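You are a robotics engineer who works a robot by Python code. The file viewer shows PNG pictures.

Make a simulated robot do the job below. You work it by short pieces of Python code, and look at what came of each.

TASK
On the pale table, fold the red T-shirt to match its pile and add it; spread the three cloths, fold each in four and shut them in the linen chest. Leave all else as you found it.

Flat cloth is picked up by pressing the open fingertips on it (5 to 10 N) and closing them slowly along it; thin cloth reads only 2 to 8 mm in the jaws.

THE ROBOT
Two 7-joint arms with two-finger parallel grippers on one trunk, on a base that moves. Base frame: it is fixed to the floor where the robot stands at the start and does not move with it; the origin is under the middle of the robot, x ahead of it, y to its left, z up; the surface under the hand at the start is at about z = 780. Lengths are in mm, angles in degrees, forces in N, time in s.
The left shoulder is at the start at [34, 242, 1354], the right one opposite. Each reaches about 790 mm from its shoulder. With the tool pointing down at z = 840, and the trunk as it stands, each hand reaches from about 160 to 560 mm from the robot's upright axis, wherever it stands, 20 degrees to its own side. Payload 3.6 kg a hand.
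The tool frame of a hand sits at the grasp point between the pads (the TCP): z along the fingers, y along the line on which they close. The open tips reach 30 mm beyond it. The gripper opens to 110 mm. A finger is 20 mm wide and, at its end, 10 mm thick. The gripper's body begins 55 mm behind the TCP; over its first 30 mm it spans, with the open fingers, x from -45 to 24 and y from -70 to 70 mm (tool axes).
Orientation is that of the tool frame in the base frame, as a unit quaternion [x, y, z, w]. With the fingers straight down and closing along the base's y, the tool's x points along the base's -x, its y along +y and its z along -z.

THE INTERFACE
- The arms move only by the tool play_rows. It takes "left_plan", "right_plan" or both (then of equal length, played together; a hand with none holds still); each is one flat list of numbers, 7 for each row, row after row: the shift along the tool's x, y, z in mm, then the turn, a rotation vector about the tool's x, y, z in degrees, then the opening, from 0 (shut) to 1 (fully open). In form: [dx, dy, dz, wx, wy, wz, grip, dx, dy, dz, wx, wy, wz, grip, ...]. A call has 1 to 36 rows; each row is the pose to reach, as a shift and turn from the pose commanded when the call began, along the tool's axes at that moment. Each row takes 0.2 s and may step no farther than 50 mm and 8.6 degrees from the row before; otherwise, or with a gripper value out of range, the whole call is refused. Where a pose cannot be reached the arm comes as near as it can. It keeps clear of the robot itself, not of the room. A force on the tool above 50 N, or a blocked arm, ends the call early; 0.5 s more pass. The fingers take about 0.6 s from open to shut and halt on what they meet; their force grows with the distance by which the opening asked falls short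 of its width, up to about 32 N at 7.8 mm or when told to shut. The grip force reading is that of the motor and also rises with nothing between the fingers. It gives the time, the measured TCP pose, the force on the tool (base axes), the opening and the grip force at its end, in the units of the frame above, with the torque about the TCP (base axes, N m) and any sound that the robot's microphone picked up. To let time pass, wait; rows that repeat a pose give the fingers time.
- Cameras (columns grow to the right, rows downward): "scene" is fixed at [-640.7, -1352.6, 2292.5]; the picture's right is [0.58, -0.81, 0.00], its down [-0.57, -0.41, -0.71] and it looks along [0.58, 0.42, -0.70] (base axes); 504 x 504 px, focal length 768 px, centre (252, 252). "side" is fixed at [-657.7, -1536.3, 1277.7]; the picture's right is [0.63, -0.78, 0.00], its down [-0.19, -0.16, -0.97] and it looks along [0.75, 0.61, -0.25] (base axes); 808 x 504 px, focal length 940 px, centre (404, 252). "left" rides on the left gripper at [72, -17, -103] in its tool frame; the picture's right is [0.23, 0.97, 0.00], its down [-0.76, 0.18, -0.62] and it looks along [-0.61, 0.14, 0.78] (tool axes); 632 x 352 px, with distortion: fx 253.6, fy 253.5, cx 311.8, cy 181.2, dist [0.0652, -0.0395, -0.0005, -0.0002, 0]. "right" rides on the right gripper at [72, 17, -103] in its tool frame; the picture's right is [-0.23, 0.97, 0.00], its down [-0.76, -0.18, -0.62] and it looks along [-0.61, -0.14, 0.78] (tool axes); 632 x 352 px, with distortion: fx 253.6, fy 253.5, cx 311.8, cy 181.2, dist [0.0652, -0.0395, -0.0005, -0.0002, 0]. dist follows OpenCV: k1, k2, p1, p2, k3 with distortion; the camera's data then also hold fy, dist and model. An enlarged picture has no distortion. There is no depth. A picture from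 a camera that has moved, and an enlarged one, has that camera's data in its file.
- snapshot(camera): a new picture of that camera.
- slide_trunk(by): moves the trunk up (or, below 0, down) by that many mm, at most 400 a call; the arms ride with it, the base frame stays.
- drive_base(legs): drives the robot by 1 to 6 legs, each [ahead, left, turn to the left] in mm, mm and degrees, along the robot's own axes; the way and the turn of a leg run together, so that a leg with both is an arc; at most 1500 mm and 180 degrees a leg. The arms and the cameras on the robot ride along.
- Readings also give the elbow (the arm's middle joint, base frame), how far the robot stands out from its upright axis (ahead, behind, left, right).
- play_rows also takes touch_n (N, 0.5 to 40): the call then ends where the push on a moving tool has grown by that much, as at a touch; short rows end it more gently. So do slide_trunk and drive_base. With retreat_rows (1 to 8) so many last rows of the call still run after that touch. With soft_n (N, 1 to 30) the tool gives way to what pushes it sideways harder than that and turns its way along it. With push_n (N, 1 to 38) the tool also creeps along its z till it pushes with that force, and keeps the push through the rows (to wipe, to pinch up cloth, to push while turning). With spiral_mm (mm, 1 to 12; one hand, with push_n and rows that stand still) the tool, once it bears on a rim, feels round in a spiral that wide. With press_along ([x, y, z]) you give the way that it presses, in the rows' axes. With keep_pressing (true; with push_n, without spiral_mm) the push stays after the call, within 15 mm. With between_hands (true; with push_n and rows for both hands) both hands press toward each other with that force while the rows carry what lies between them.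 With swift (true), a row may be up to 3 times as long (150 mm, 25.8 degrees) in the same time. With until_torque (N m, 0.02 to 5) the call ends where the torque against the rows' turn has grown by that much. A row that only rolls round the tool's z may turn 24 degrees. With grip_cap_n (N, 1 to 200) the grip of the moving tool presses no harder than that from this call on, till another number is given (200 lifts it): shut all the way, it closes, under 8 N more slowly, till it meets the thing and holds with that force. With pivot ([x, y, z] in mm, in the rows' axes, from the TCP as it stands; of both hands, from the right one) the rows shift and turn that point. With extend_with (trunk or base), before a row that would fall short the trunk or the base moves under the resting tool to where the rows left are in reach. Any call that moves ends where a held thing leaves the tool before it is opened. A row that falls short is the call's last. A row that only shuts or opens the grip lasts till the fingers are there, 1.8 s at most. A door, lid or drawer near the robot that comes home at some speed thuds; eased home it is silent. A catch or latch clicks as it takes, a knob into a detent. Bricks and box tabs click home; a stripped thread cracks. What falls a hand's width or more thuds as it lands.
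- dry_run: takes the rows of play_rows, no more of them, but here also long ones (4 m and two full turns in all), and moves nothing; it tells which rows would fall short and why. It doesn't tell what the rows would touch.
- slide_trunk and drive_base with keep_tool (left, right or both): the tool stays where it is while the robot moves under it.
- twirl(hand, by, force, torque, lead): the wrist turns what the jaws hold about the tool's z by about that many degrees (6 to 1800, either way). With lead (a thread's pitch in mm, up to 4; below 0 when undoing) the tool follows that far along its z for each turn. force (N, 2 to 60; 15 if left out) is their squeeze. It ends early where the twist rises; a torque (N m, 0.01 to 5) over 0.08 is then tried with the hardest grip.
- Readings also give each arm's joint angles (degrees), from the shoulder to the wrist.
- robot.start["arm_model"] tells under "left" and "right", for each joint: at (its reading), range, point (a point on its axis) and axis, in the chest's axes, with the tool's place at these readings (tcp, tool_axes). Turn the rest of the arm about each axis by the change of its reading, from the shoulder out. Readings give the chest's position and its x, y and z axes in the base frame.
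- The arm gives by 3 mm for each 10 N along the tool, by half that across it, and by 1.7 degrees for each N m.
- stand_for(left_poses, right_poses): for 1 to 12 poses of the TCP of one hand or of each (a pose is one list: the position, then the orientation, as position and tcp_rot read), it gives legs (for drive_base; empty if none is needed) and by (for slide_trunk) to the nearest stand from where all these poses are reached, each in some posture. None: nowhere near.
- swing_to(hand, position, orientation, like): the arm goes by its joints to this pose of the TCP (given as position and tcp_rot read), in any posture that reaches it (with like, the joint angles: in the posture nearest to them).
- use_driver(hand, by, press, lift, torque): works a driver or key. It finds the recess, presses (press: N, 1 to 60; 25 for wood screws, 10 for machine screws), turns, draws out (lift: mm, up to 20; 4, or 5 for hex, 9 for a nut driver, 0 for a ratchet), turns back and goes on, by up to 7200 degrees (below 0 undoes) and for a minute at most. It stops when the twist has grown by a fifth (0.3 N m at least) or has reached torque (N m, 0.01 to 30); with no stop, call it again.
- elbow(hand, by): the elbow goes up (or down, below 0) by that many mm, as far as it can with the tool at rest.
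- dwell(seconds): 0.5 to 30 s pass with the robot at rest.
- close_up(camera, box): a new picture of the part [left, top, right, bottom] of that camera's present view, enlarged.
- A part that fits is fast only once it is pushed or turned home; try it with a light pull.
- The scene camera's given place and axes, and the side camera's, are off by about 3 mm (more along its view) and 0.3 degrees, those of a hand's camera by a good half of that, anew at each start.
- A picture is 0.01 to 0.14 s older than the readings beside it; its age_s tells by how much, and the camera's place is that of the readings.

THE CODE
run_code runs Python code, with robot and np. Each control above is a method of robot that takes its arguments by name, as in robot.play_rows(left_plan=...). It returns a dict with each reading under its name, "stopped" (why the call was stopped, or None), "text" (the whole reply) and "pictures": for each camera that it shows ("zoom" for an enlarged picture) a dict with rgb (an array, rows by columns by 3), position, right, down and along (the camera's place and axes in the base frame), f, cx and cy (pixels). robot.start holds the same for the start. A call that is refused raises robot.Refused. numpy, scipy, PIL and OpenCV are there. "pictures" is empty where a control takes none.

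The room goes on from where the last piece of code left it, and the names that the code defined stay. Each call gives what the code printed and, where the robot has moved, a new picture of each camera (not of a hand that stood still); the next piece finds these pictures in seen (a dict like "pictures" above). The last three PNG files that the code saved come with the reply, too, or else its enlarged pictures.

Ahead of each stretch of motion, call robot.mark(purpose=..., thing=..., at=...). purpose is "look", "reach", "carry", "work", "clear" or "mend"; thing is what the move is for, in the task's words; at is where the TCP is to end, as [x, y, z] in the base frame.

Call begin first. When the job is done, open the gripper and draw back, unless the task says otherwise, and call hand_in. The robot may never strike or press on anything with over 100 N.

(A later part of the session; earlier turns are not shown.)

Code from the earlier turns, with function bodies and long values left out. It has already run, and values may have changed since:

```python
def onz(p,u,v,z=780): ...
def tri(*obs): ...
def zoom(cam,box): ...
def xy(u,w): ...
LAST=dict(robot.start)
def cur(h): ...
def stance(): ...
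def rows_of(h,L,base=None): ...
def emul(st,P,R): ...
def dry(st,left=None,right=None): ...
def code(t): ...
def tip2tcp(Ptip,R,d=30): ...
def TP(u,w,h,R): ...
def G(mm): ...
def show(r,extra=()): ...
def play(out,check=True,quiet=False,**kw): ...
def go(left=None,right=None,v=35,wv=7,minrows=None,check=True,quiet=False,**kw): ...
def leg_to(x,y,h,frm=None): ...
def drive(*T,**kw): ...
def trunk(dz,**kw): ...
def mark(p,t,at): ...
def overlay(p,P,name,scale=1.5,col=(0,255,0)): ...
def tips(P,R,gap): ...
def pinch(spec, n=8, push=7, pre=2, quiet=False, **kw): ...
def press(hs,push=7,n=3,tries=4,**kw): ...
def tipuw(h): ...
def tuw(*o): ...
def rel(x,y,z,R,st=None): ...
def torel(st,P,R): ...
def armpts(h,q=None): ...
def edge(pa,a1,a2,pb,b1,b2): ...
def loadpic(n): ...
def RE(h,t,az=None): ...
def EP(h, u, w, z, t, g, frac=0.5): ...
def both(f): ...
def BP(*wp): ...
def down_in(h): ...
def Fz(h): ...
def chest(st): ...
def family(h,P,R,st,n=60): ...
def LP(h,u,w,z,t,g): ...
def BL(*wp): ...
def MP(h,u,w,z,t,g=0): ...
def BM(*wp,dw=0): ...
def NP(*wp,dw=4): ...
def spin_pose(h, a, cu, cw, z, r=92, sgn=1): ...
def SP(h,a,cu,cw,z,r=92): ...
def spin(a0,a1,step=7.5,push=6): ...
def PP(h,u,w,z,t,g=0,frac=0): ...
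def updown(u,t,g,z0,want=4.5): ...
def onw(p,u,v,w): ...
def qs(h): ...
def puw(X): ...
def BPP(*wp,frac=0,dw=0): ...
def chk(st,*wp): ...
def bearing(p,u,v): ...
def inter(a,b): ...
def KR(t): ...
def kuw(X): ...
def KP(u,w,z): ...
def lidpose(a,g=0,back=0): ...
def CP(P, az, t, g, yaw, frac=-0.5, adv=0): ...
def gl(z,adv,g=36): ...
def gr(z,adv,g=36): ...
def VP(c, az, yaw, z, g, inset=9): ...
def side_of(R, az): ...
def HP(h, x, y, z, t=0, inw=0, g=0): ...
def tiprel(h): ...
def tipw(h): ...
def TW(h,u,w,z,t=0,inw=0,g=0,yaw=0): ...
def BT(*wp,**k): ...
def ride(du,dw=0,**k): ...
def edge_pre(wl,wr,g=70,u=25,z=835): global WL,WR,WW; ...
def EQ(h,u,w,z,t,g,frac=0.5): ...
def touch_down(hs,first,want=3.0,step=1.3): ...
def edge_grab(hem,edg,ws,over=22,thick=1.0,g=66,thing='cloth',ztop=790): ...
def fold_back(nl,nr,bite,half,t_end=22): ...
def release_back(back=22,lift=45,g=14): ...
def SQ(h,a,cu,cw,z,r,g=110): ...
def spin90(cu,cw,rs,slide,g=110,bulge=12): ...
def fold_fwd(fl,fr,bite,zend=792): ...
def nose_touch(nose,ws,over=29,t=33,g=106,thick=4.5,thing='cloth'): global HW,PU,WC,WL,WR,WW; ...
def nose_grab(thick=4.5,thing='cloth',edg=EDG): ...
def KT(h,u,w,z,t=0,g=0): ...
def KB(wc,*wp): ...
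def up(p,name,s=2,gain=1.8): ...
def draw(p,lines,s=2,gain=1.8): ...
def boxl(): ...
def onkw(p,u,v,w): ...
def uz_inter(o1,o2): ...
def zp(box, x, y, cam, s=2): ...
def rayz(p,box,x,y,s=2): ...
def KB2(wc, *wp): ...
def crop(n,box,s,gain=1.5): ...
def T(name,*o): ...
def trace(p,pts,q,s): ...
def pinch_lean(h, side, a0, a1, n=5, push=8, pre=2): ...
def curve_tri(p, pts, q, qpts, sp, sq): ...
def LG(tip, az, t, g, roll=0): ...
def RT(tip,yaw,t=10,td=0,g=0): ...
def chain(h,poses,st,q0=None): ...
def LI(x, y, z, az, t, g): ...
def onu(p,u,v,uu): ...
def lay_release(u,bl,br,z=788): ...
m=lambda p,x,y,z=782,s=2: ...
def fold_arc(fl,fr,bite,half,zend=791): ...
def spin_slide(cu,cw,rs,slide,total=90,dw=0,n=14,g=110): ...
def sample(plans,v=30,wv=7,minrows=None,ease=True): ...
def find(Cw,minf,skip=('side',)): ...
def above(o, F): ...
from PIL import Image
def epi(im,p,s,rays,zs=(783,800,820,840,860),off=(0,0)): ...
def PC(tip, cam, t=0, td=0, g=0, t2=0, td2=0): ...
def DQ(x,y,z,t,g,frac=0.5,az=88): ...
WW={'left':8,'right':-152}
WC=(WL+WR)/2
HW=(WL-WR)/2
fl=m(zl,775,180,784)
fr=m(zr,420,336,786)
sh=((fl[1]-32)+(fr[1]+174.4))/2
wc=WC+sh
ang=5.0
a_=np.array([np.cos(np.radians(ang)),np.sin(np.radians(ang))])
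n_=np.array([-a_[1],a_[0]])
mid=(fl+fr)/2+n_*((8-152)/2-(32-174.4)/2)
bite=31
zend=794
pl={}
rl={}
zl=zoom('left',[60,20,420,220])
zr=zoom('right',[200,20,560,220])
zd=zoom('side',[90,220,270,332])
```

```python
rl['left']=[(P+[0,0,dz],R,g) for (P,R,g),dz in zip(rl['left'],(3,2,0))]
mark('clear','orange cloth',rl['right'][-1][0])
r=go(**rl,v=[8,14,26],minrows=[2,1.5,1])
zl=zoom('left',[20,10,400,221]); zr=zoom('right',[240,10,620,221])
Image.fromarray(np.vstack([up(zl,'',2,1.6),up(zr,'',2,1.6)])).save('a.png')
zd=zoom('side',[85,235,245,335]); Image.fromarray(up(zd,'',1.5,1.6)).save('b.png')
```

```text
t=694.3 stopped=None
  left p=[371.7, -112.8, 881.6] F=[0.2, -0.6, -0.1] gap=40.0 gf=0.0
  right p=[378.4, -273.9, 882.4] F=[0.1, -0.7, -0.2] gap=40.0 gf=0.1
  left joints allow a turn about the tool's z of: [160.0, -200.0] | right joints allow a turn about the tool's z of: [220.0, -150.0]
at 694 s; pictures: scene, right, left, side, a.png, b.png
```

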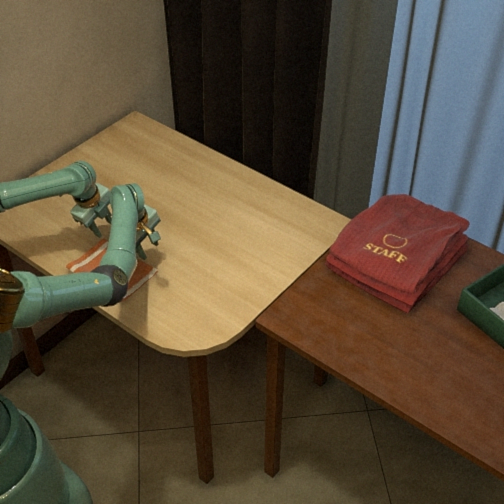

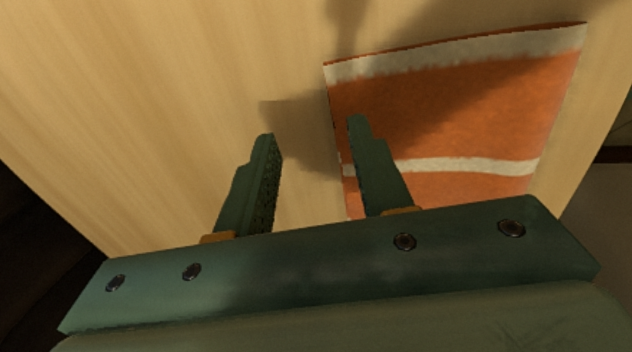

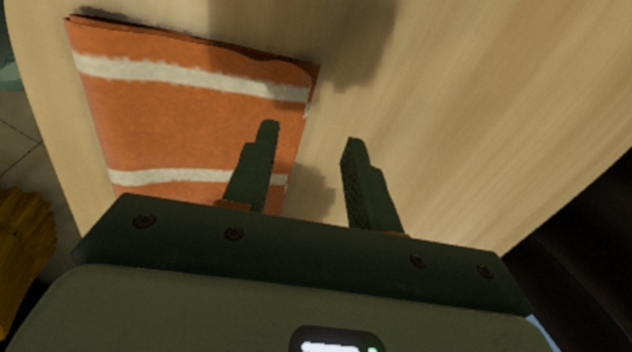

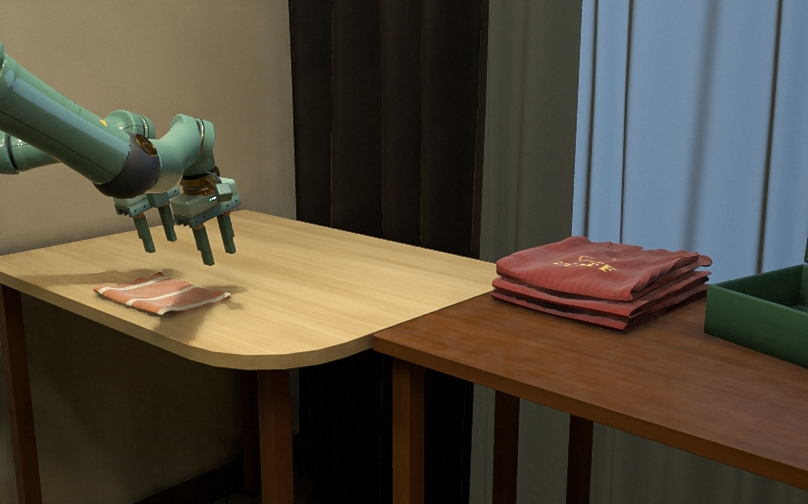

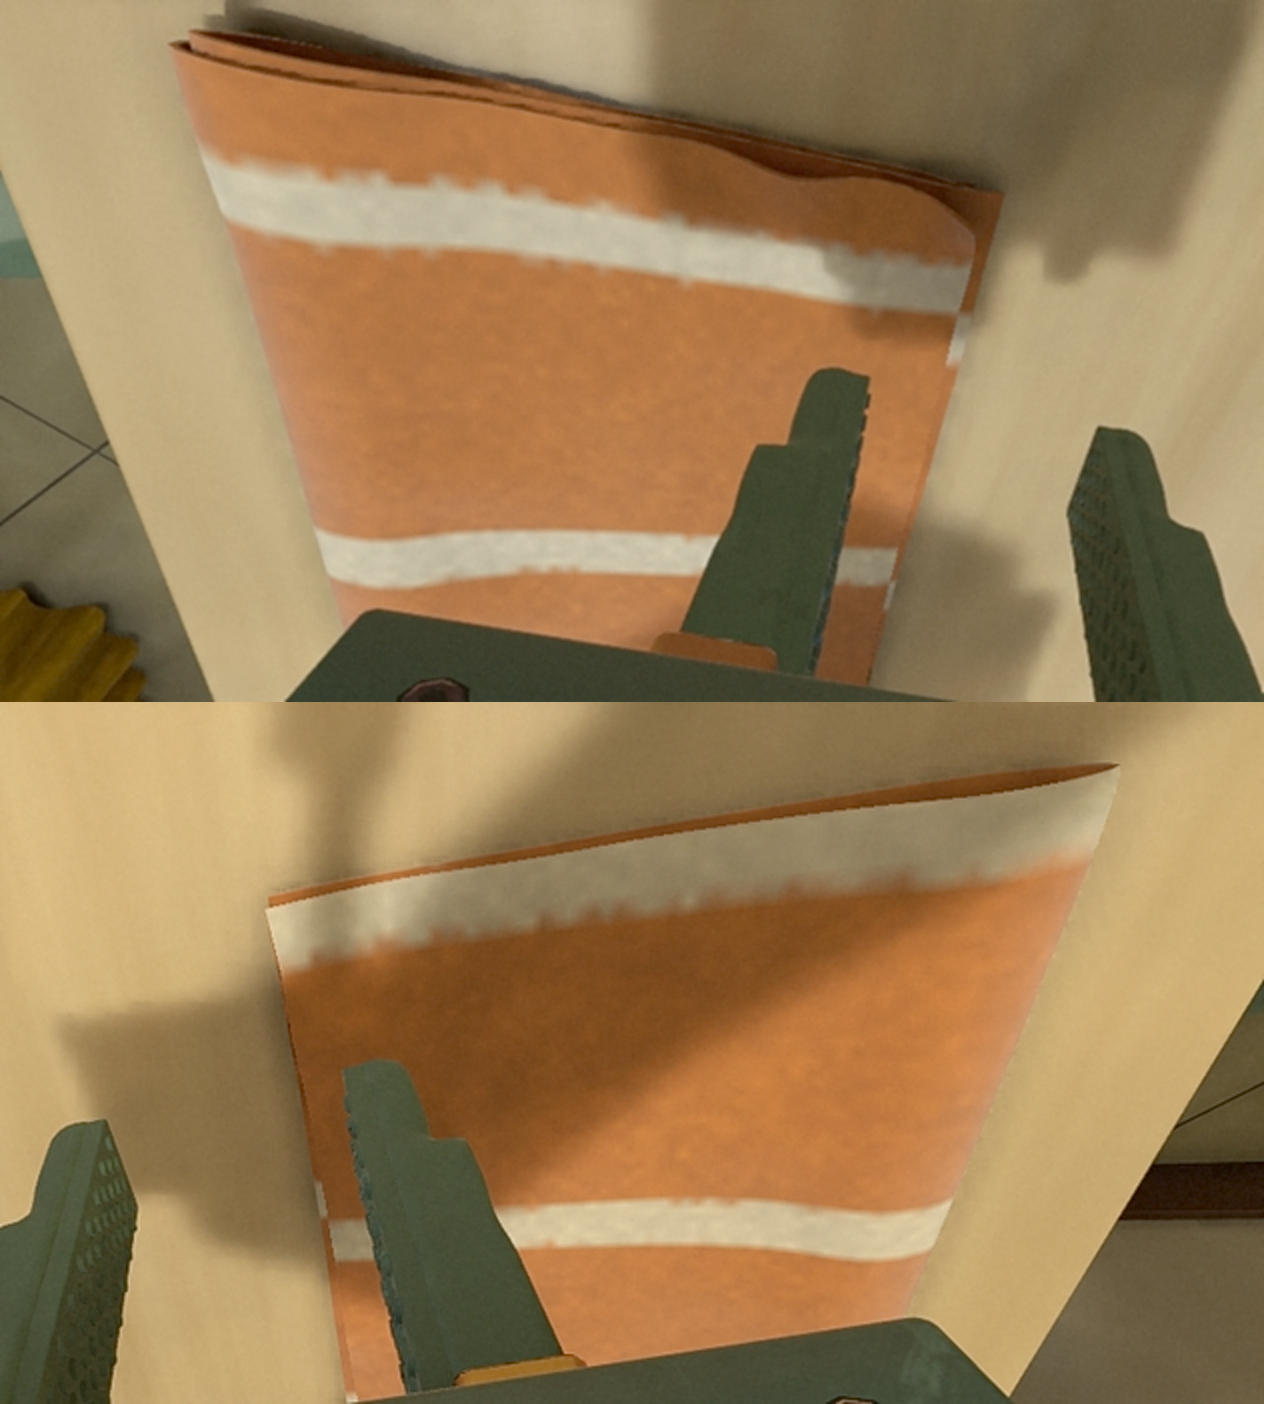

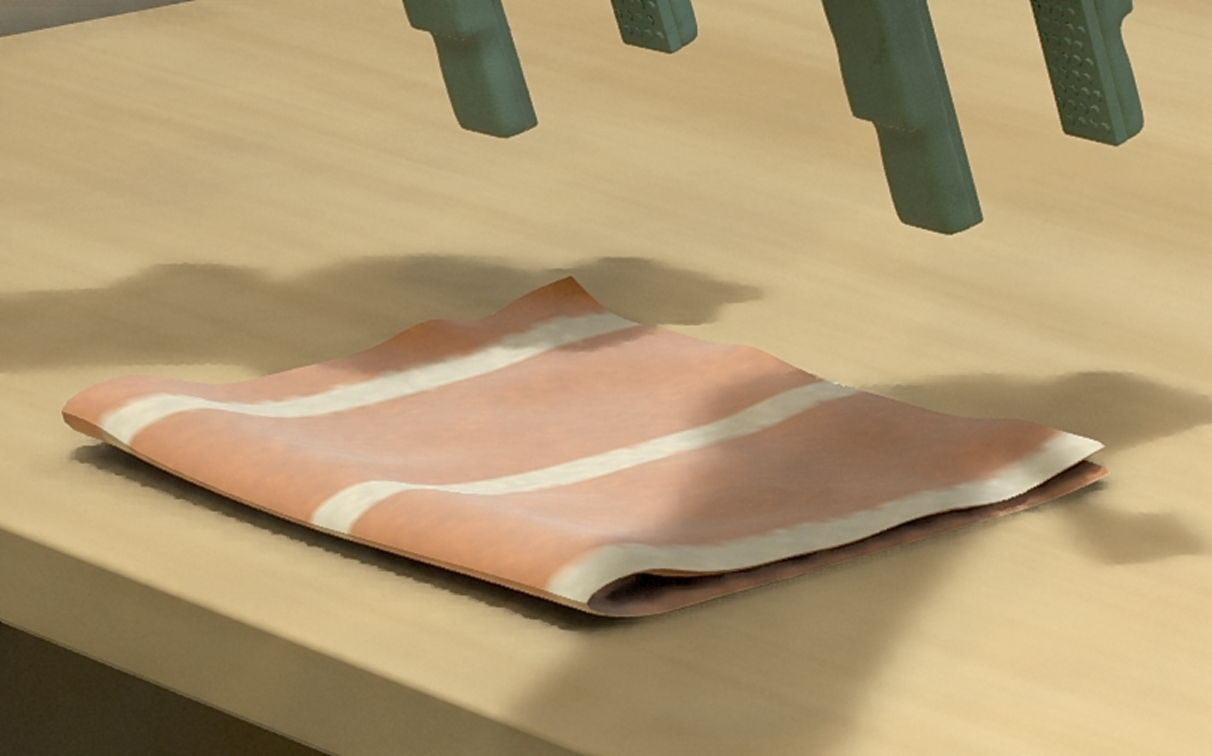

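```python
print('L nose',m(zl,170,45,795),m(zl,225,220,792),m(zl,320,540,790),'edge',m(zl,60,300,781),m(zl,210,690,781))
print('R nose',m(zr,1118,766-702,789),m(zr,1060,930-702,789),m(zr,945,1220-702,790),'edge',m(zr,1255,995-702,781),m(zr,1015,1390-702,781))
print('far',m(zl,1003,193,784),m(zr,268,900-702,786))
print(tuw((zl,322/2,555/2),(zr,945/2,(1222-702)/2)))
```

```text
L nose [37.  41.8] [37.1 12.8] [ 38.9 -64.7] edge [  2.1 -14.2] [   1.1 -129.7]
R nose [  35.  -164.6] [  33.3 -137.5] [ 32.  -70.8] edge [  -7.2 -118.1] [-6.4 -4.9]
far [183.9  46.8] [ 184.1 -160. ]
(array([ 35.3, -70.9, 789.9]), array([3.1, 3.1]))
at 694 s; pictures: none, as the robot has not moved
```

```python
nose_touch({'left':35.5,'right':34},{'left':18,'right':-142},over=29,thick=5.0,thing='folded orange cloth')
zd=zoom('side',[60,215,260,340]); Image.fromarray(up(zd,'',1.5,1.6)).save('b.png')
zl=zoom('left',[170,20,470,187]); zr=zoom('right',[170,20,470,187])
Image.fromarray(np.vstack([up(zl,'',2,1.6),up(zr,'',2,1.6)])).save('a.png')
```

```text
touch 2 {'left': 2.3, 'right': 1.9} [782.1, 780.8]
at 700 s; pictures: scene, right, left, side, b.png, a.png
```

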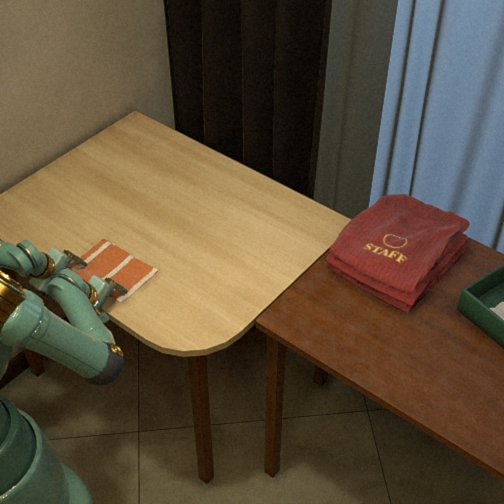

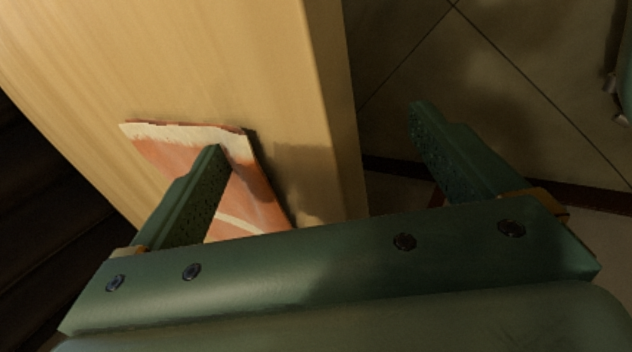

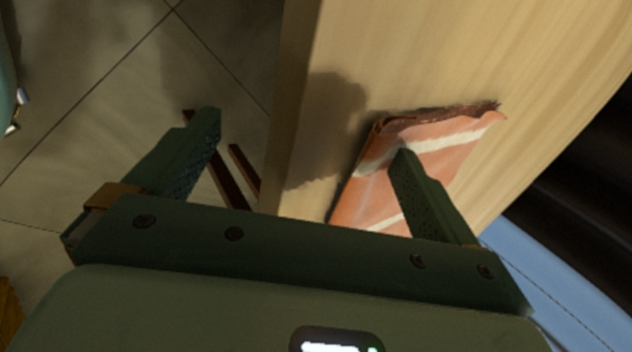

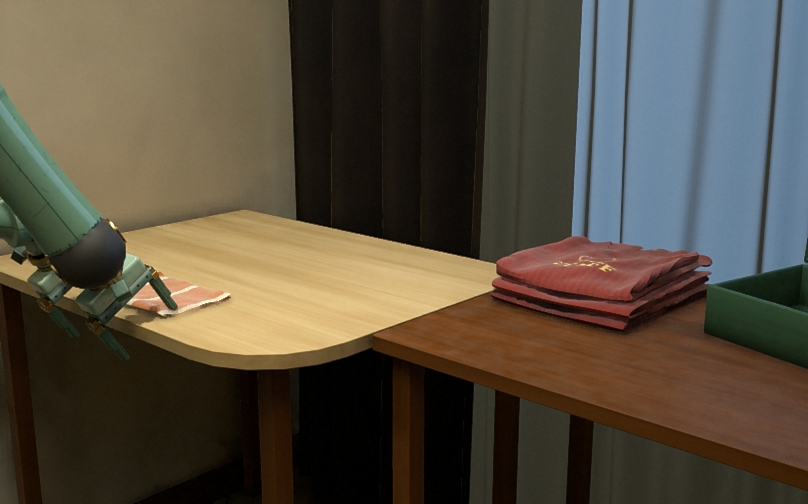

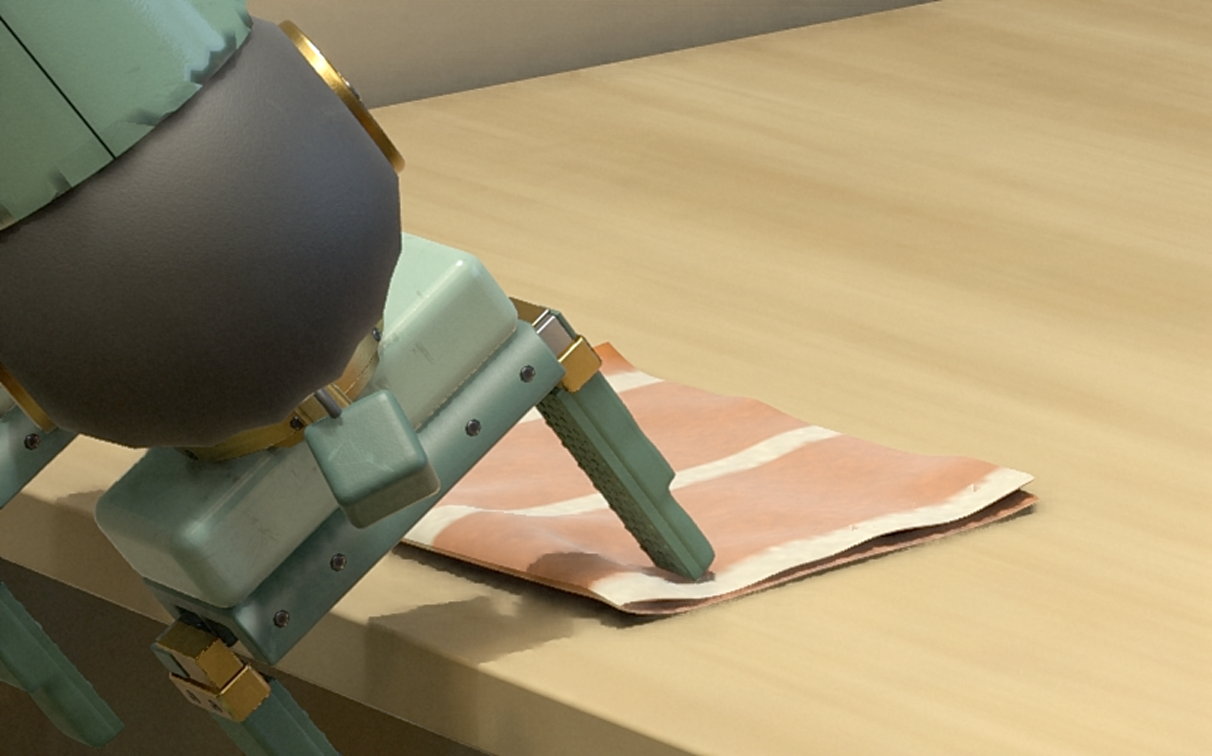

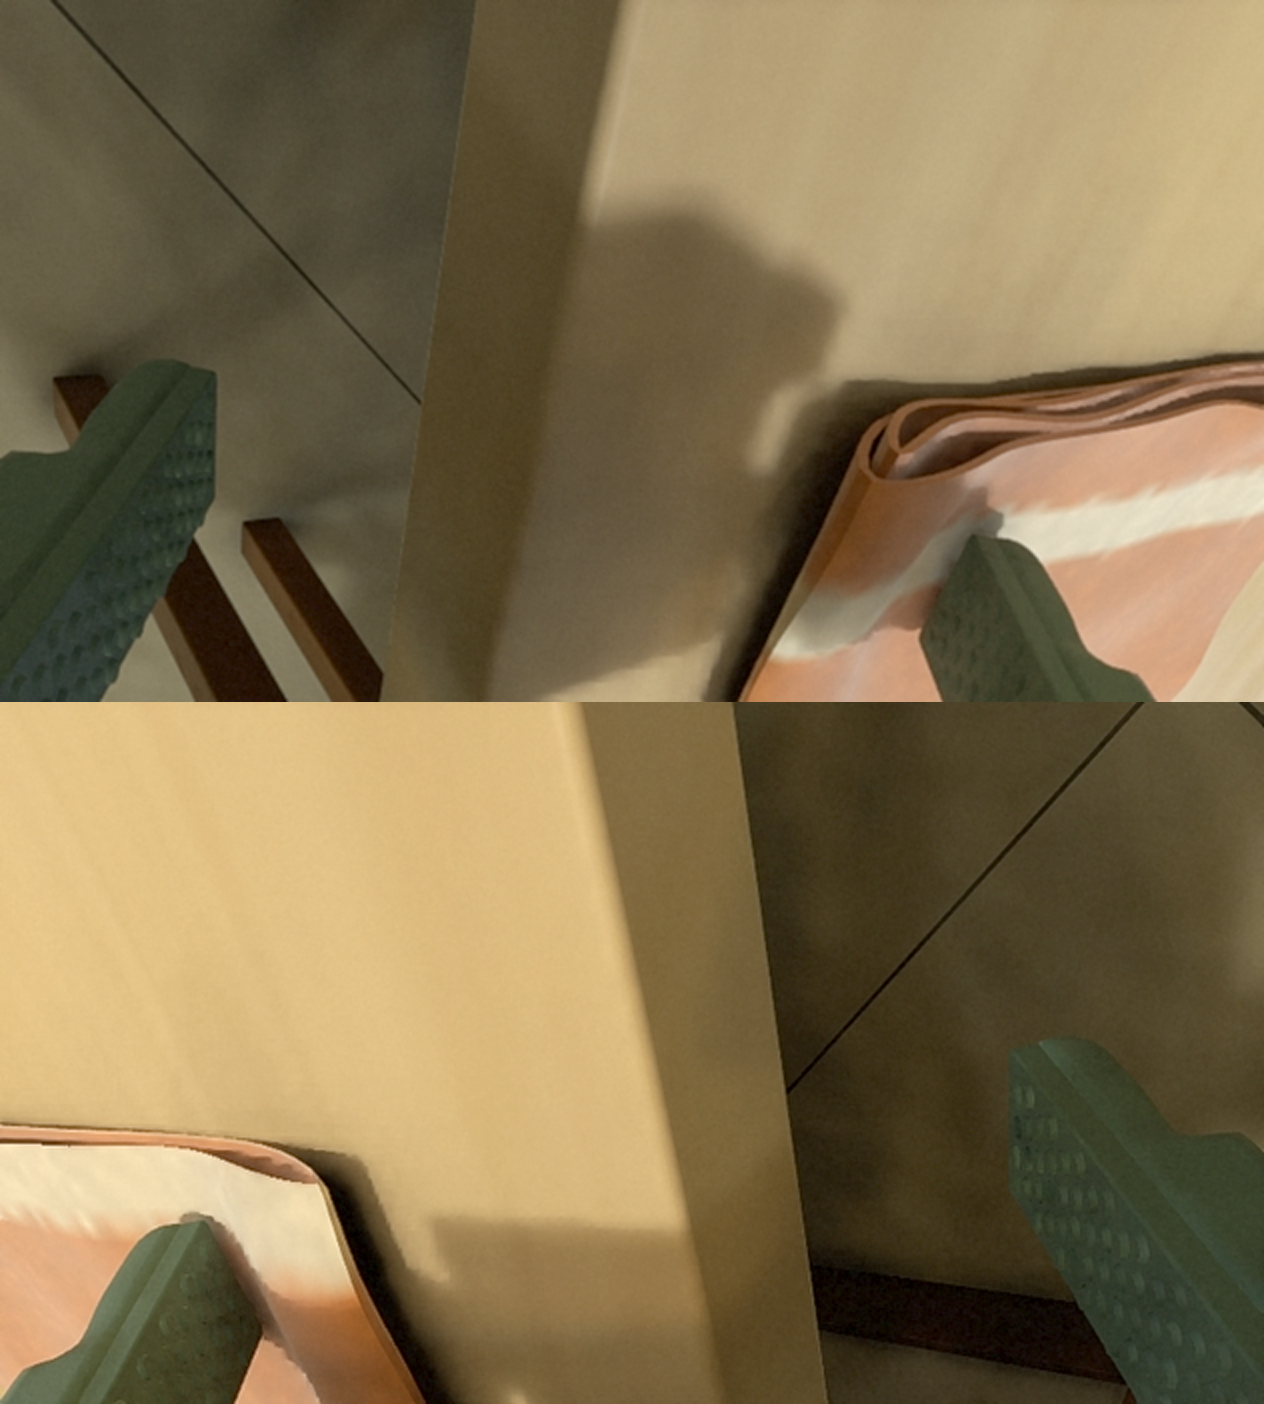

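```python
r=nose_grab(thick=5.0,thing='folded orange cloth')
zl=zoom('left',[170,20,470,187]); zr=zoom('right',[170,20,470,187])
Image.fromarray(np.vstack([up(zl,'',2,1.6),up(zr,'',2,1.6)])).save('a.png')
zd=zoom('side',[60,215,260,340]); Image.fromarray(up(zd,'',1.5,1.6)).save('b.png')
```

```text
t=704.2 stopped=None
  left p=[183.0, -108.4, 801.1] F=[1.1, -2.1, 2.3] gap=12.9 gf=31.5
  right p=[168.9, -267.4, 799.8] F=[-0.1, -2.0, -0.9] gap=13.3 gf=31.9
  left joints allow a turn about the tool's z of: [260.0, -170.0] | right joints allow a turn about the tool's z of: [190.0, -260.0]
at 704 s; pictures: scene, right, left, side, a.png, b.png
```

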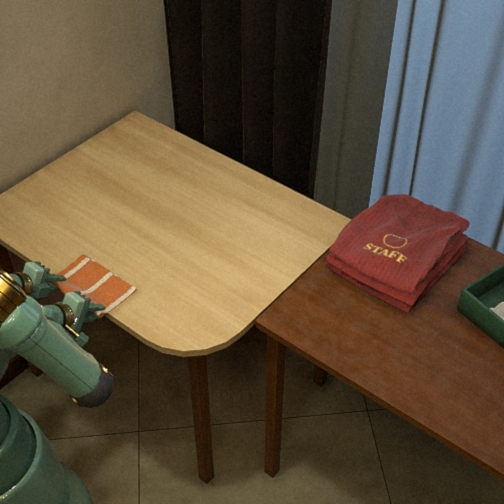

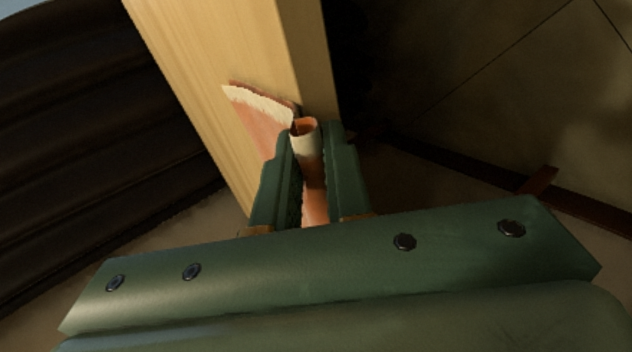

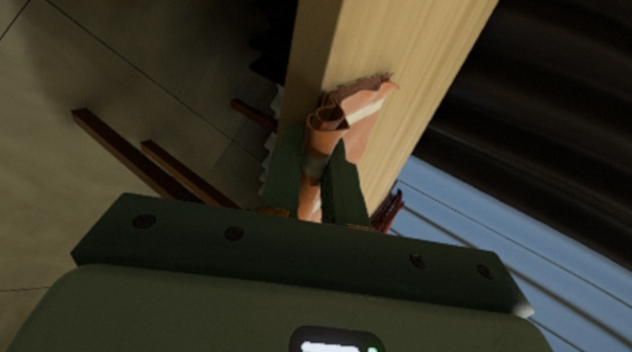

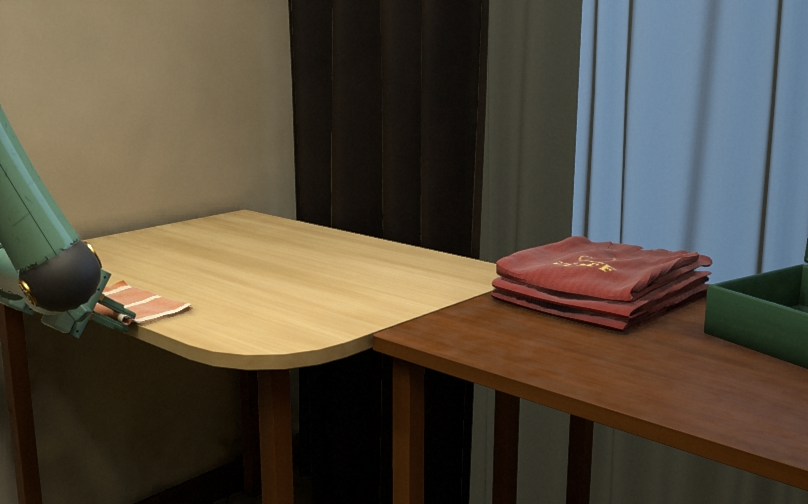

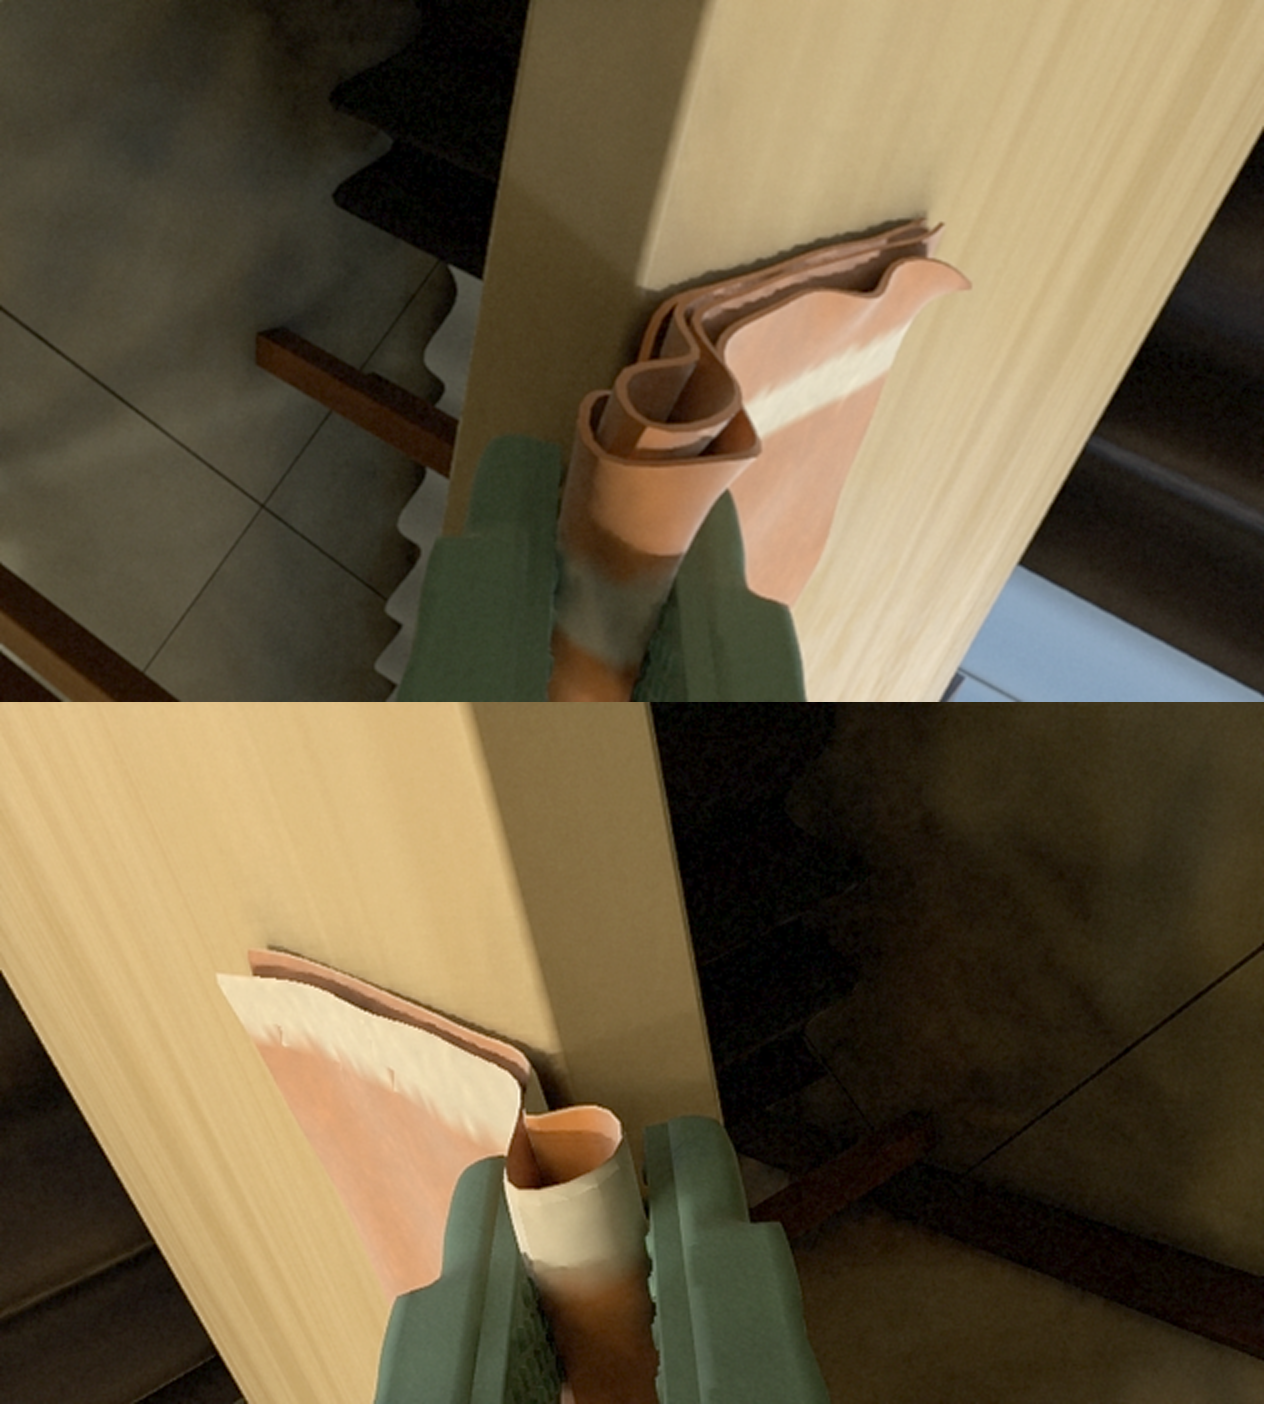

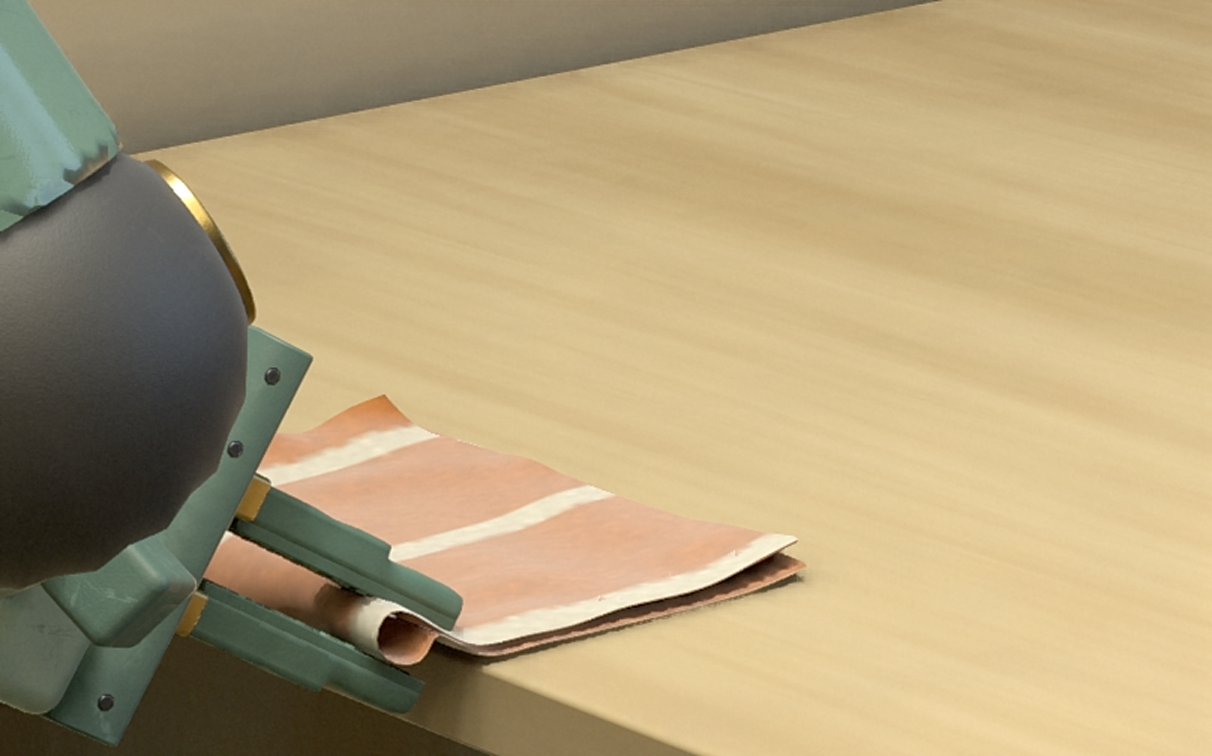

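```python
print('far L',m(zl,925,220,784),tipuw('left'),'far R',m(zr,249,950-702,786),tipuw('right'))
mark('carry','folded orange cloth',KP(80,0,860))
r=go(**BT((8,830,45),(55,915,25),(75,1020,14)),v=[22,30,34])
zd=zoom('side',[40,120,280,270]); Image.fromarray(up(zd,'',1.5,1.6)).save('b.png')
print(r['left_finger_gap'],r['right_finger_gap'])
```

```text
far L [96.8 45.1] [-5.4 17.7  0.9] far R [  96.1 -164.2] [ -11.2 -141.7   -0.5]
t=707.0 stopped=None
  left p=[281.2, -113.4, 1048.1] F=[-0.2, -0.3, 0.3] gap=8.1 gf=31.9
  right p=[272.7, -273.2, 1049.2] F=[0.2, -0.6, -0.7] gap=13.3 gf=32.4
  left joints allow a turn about the tool's z of: [210.0, -150.0] | right joints allow a turn about the tool's z of: [150.0, -210.0]
8.1 13.3
at 707 s; pictures: scene, right, left, side, b.png
```

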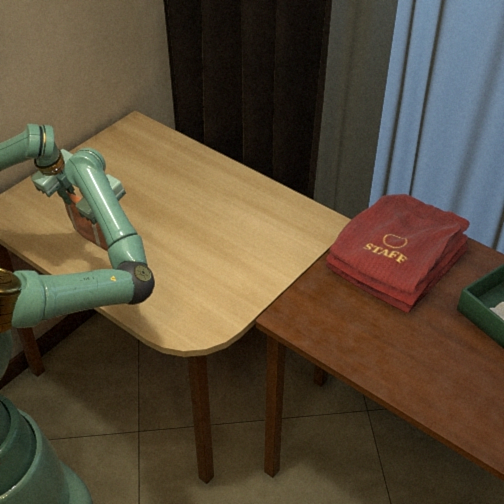

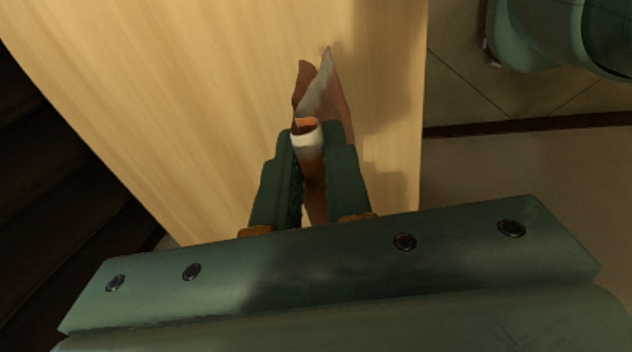

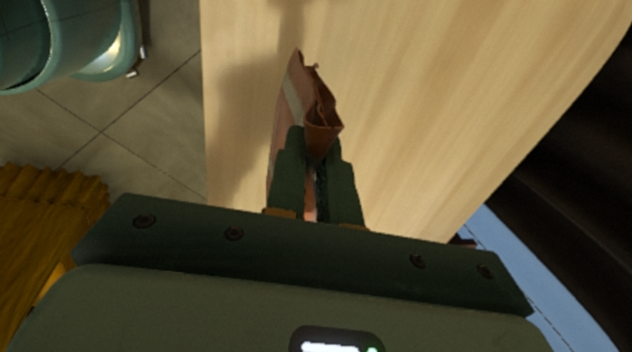

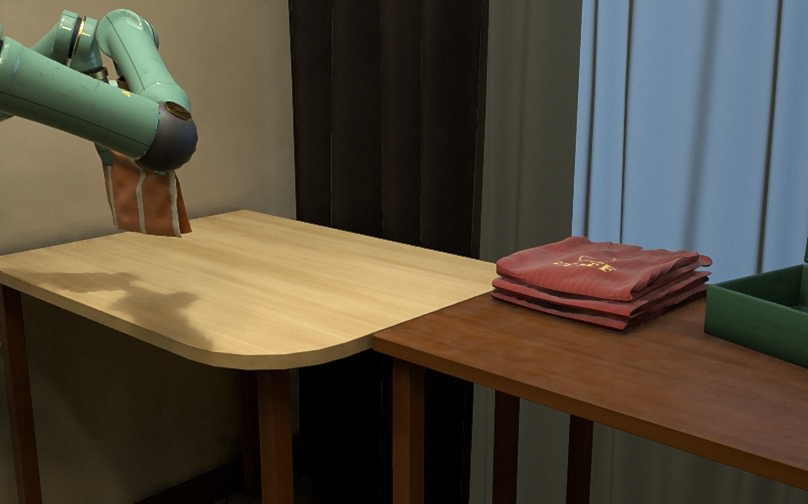

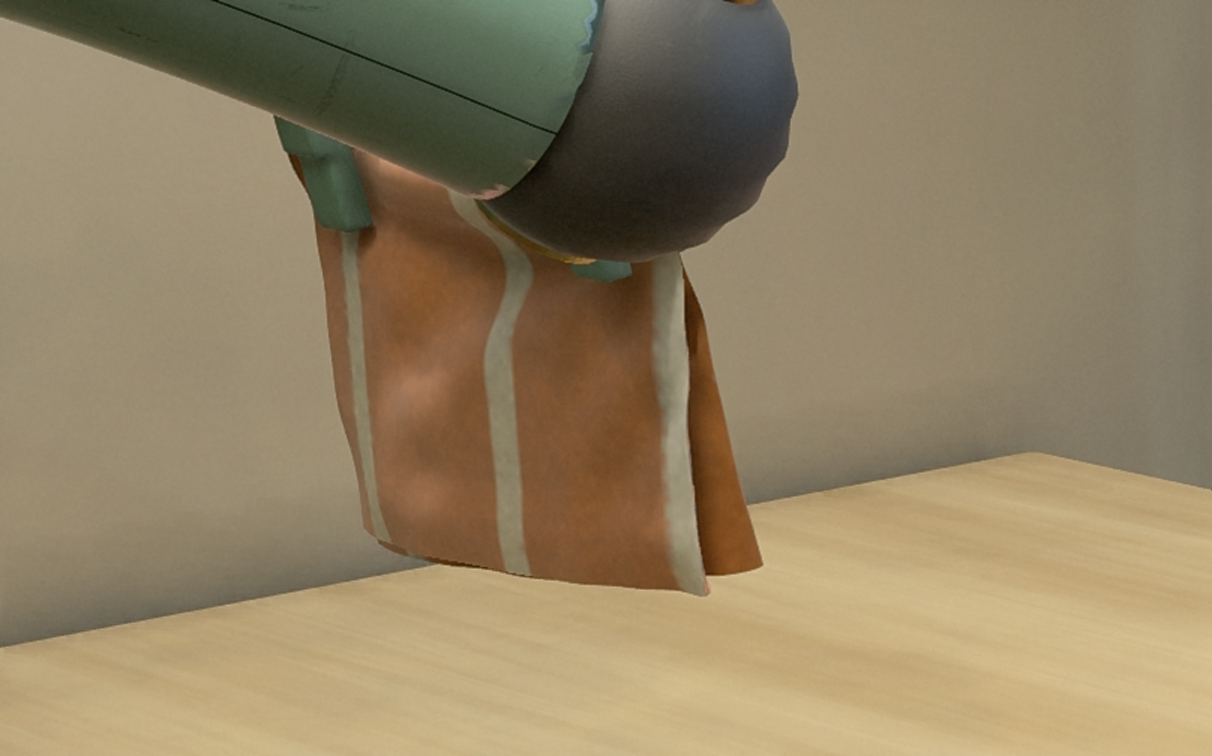

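```python
print(onu(zd,707/1.5,596/1.5,78),onu(zd,762/1.5,567/1.5,100),onu(zd,365/1.5,530/1.5,80),tipuw('left'))
mark('carry','folded orange cloth',KP(80,0,860))
r=drive((-80,-680,-10),(258,-1045,-18.2))
print(r['left_finger_gap'],r['right_finger_gap'],[kuw(cur(h)[0]).round(0) for h in WW])
PO_L,PO_R=[robot.snapshot(camera=c)['pictures'][c] for c in('left','right')]
Image.fromarray(np.vstack([up(PO_L,'',2,1.8),up(PO_R,'',2,1.8)])).save('a.png')
```

```text
[  78.  -168.9  916.8] [ 100.  -168.9  922.7] [ 80.   42.3 906.8] [ 75.5  17.8 236. ]
base [263.5, -1034.7, -18.0] stopped None [520.0, 320.0, 380.0, 380.0]
8.1 13.3 [array([  33.,   99., 1048.]), array([  33.,  -62., 1049.])]
at 716 s; pictures: scene, right, left, side, a.png
```

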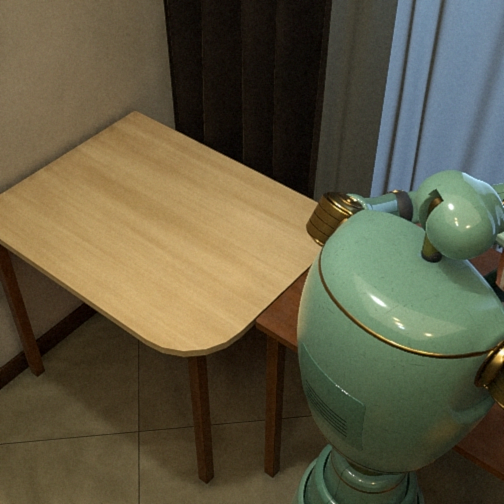

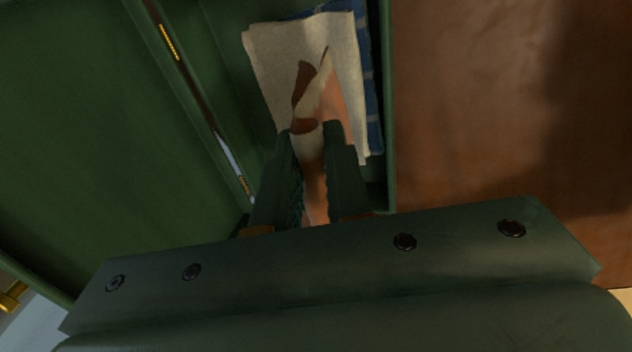

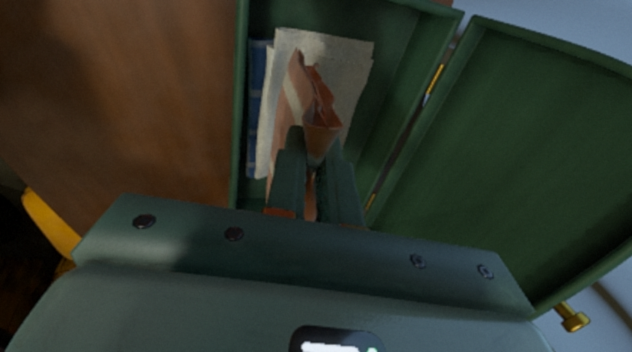

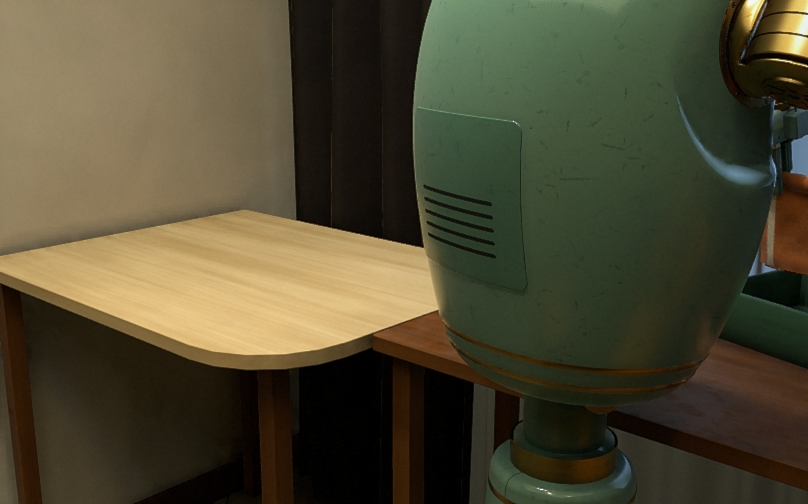

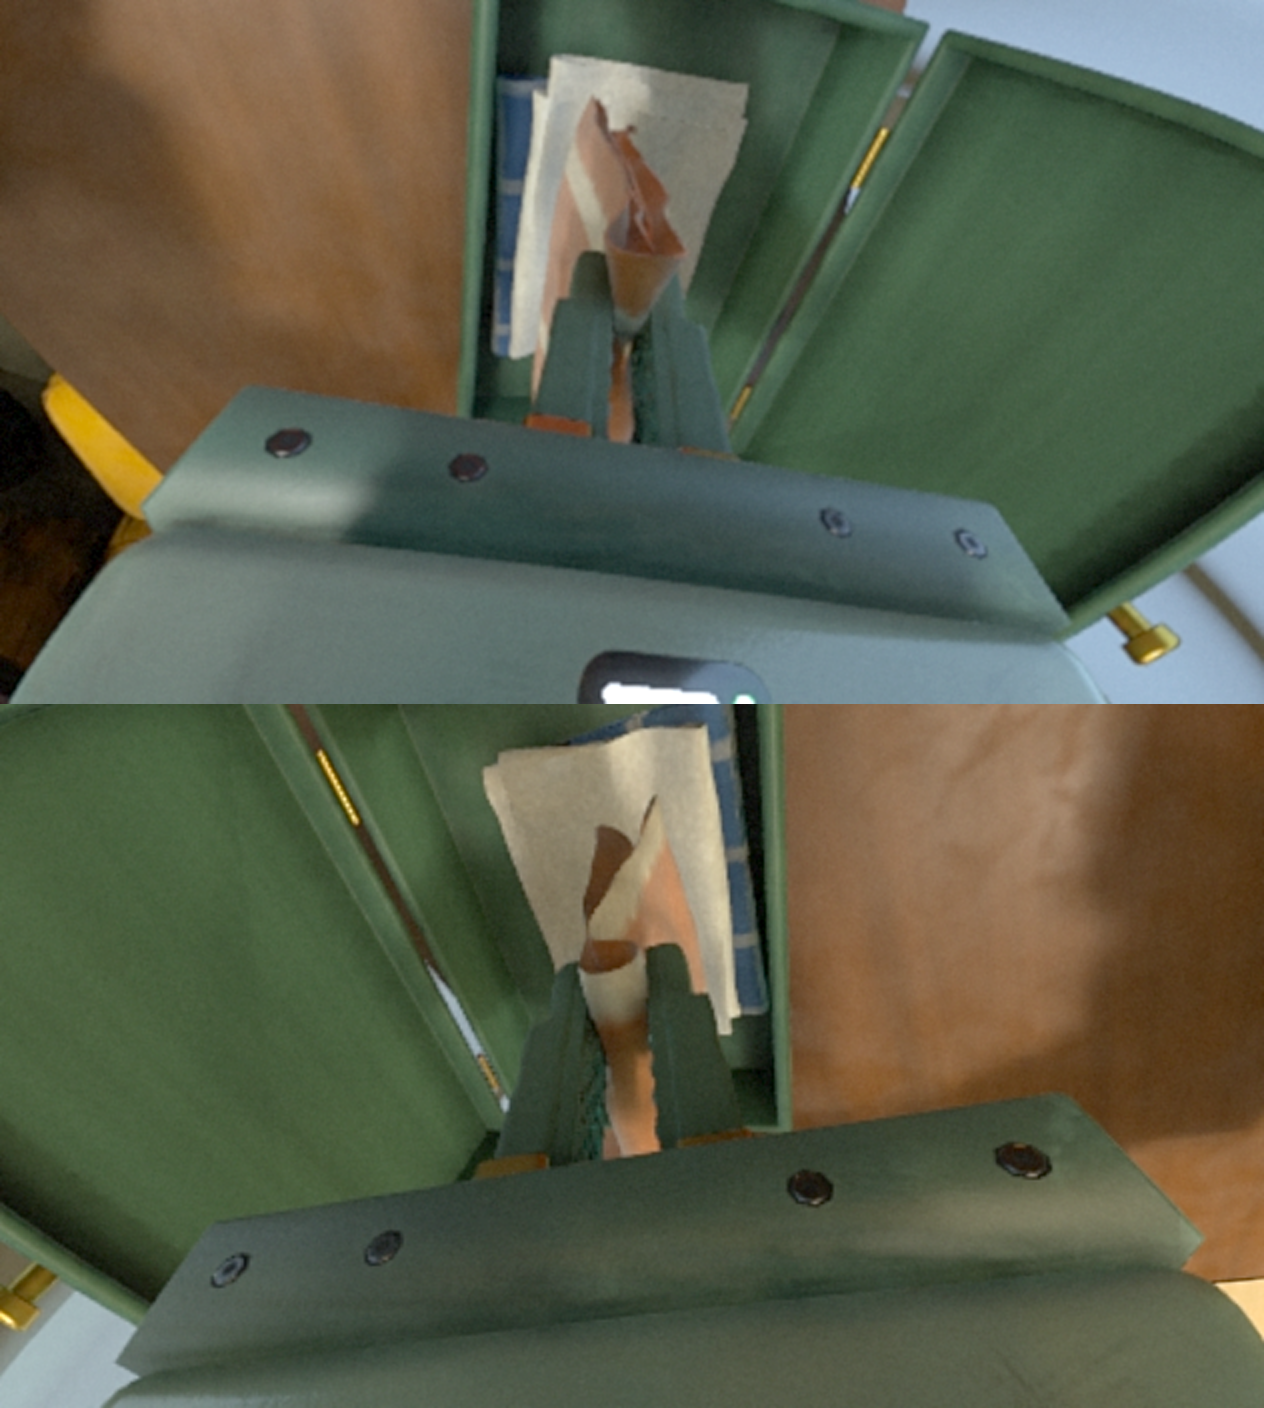

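```python
def kt(a,b,p=PO_L,q=PO_R,oa=0,ob=704):
    X,r=tri((p,a[0]/2,(a[1]-oa)/2),(q,b[0]/2,(b[1]-ob)/2)); return kuw(X).round(1),r
print('knob',kt((1150,643),(15,1306)))
print('white nose L',kt((551,57),(730,1032)))
print('blue nose L',kt((497,78),(765,1010)))
print('rim front: L',[kuw(onz(PO_L,x/2,y/2,861)).round(0) for x,y in((472,10),(458,410))],'R',[kuw(onz(PO_R,x/2,(y-704)/2,861)).round(0) for x,y in((782,715),(791,1130))])
print('rim back corner L',kuw(onz(PO_L,929/2,24/2,861)).round(0))
print('white far L',kuw(onz(PO_L,747/2,85/2,798)).round(0),'far R',kuw(onz(PO_R,484/2,(770-704)/2,798)).round(0),'nose R',kuw(onz(PO_R,707/2,(727-704)/2,808)).round(0))
zl=zoom('left',[220,0,420,111]); zr=zoom('right',[220,0,420,111])
Image.fromarray(np.vstack([up(zl,'',2,1.8),up(zr,'',2,1.8)])).save('a.png')
KL=zoom('left',[520,280,630,341]); KR_=zoom('right',[0,265,110,326])
Image.fromarray(np.vstack([up(KL,'',2,1.8),up(KR_,'',2,1.8)])).save('b.png')
```

```text
knob (array([ 276.2,    0.1, 1118.1]), array([1.6, 1.6]))
white nose L (array([ 45.2, 114.9, 806.5]), array([0.3, 0.3]))
blue nose L (array([ 16.8,  97.8, 803. ]), array([0., 0.]))
rim front: L [array([  0., 135., 861.]), array([   1., -118.,  861.])] R [array([ -3., -98., 861.]), array([ -0., 171., 861.])]
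rim back corner L [236. 177. 861.]
white far L [176. 122. 798.] far R [184. -98. 798.] nose R [ 38. -94. 808.]
at 716 s; pictures: a.png, b.png
```

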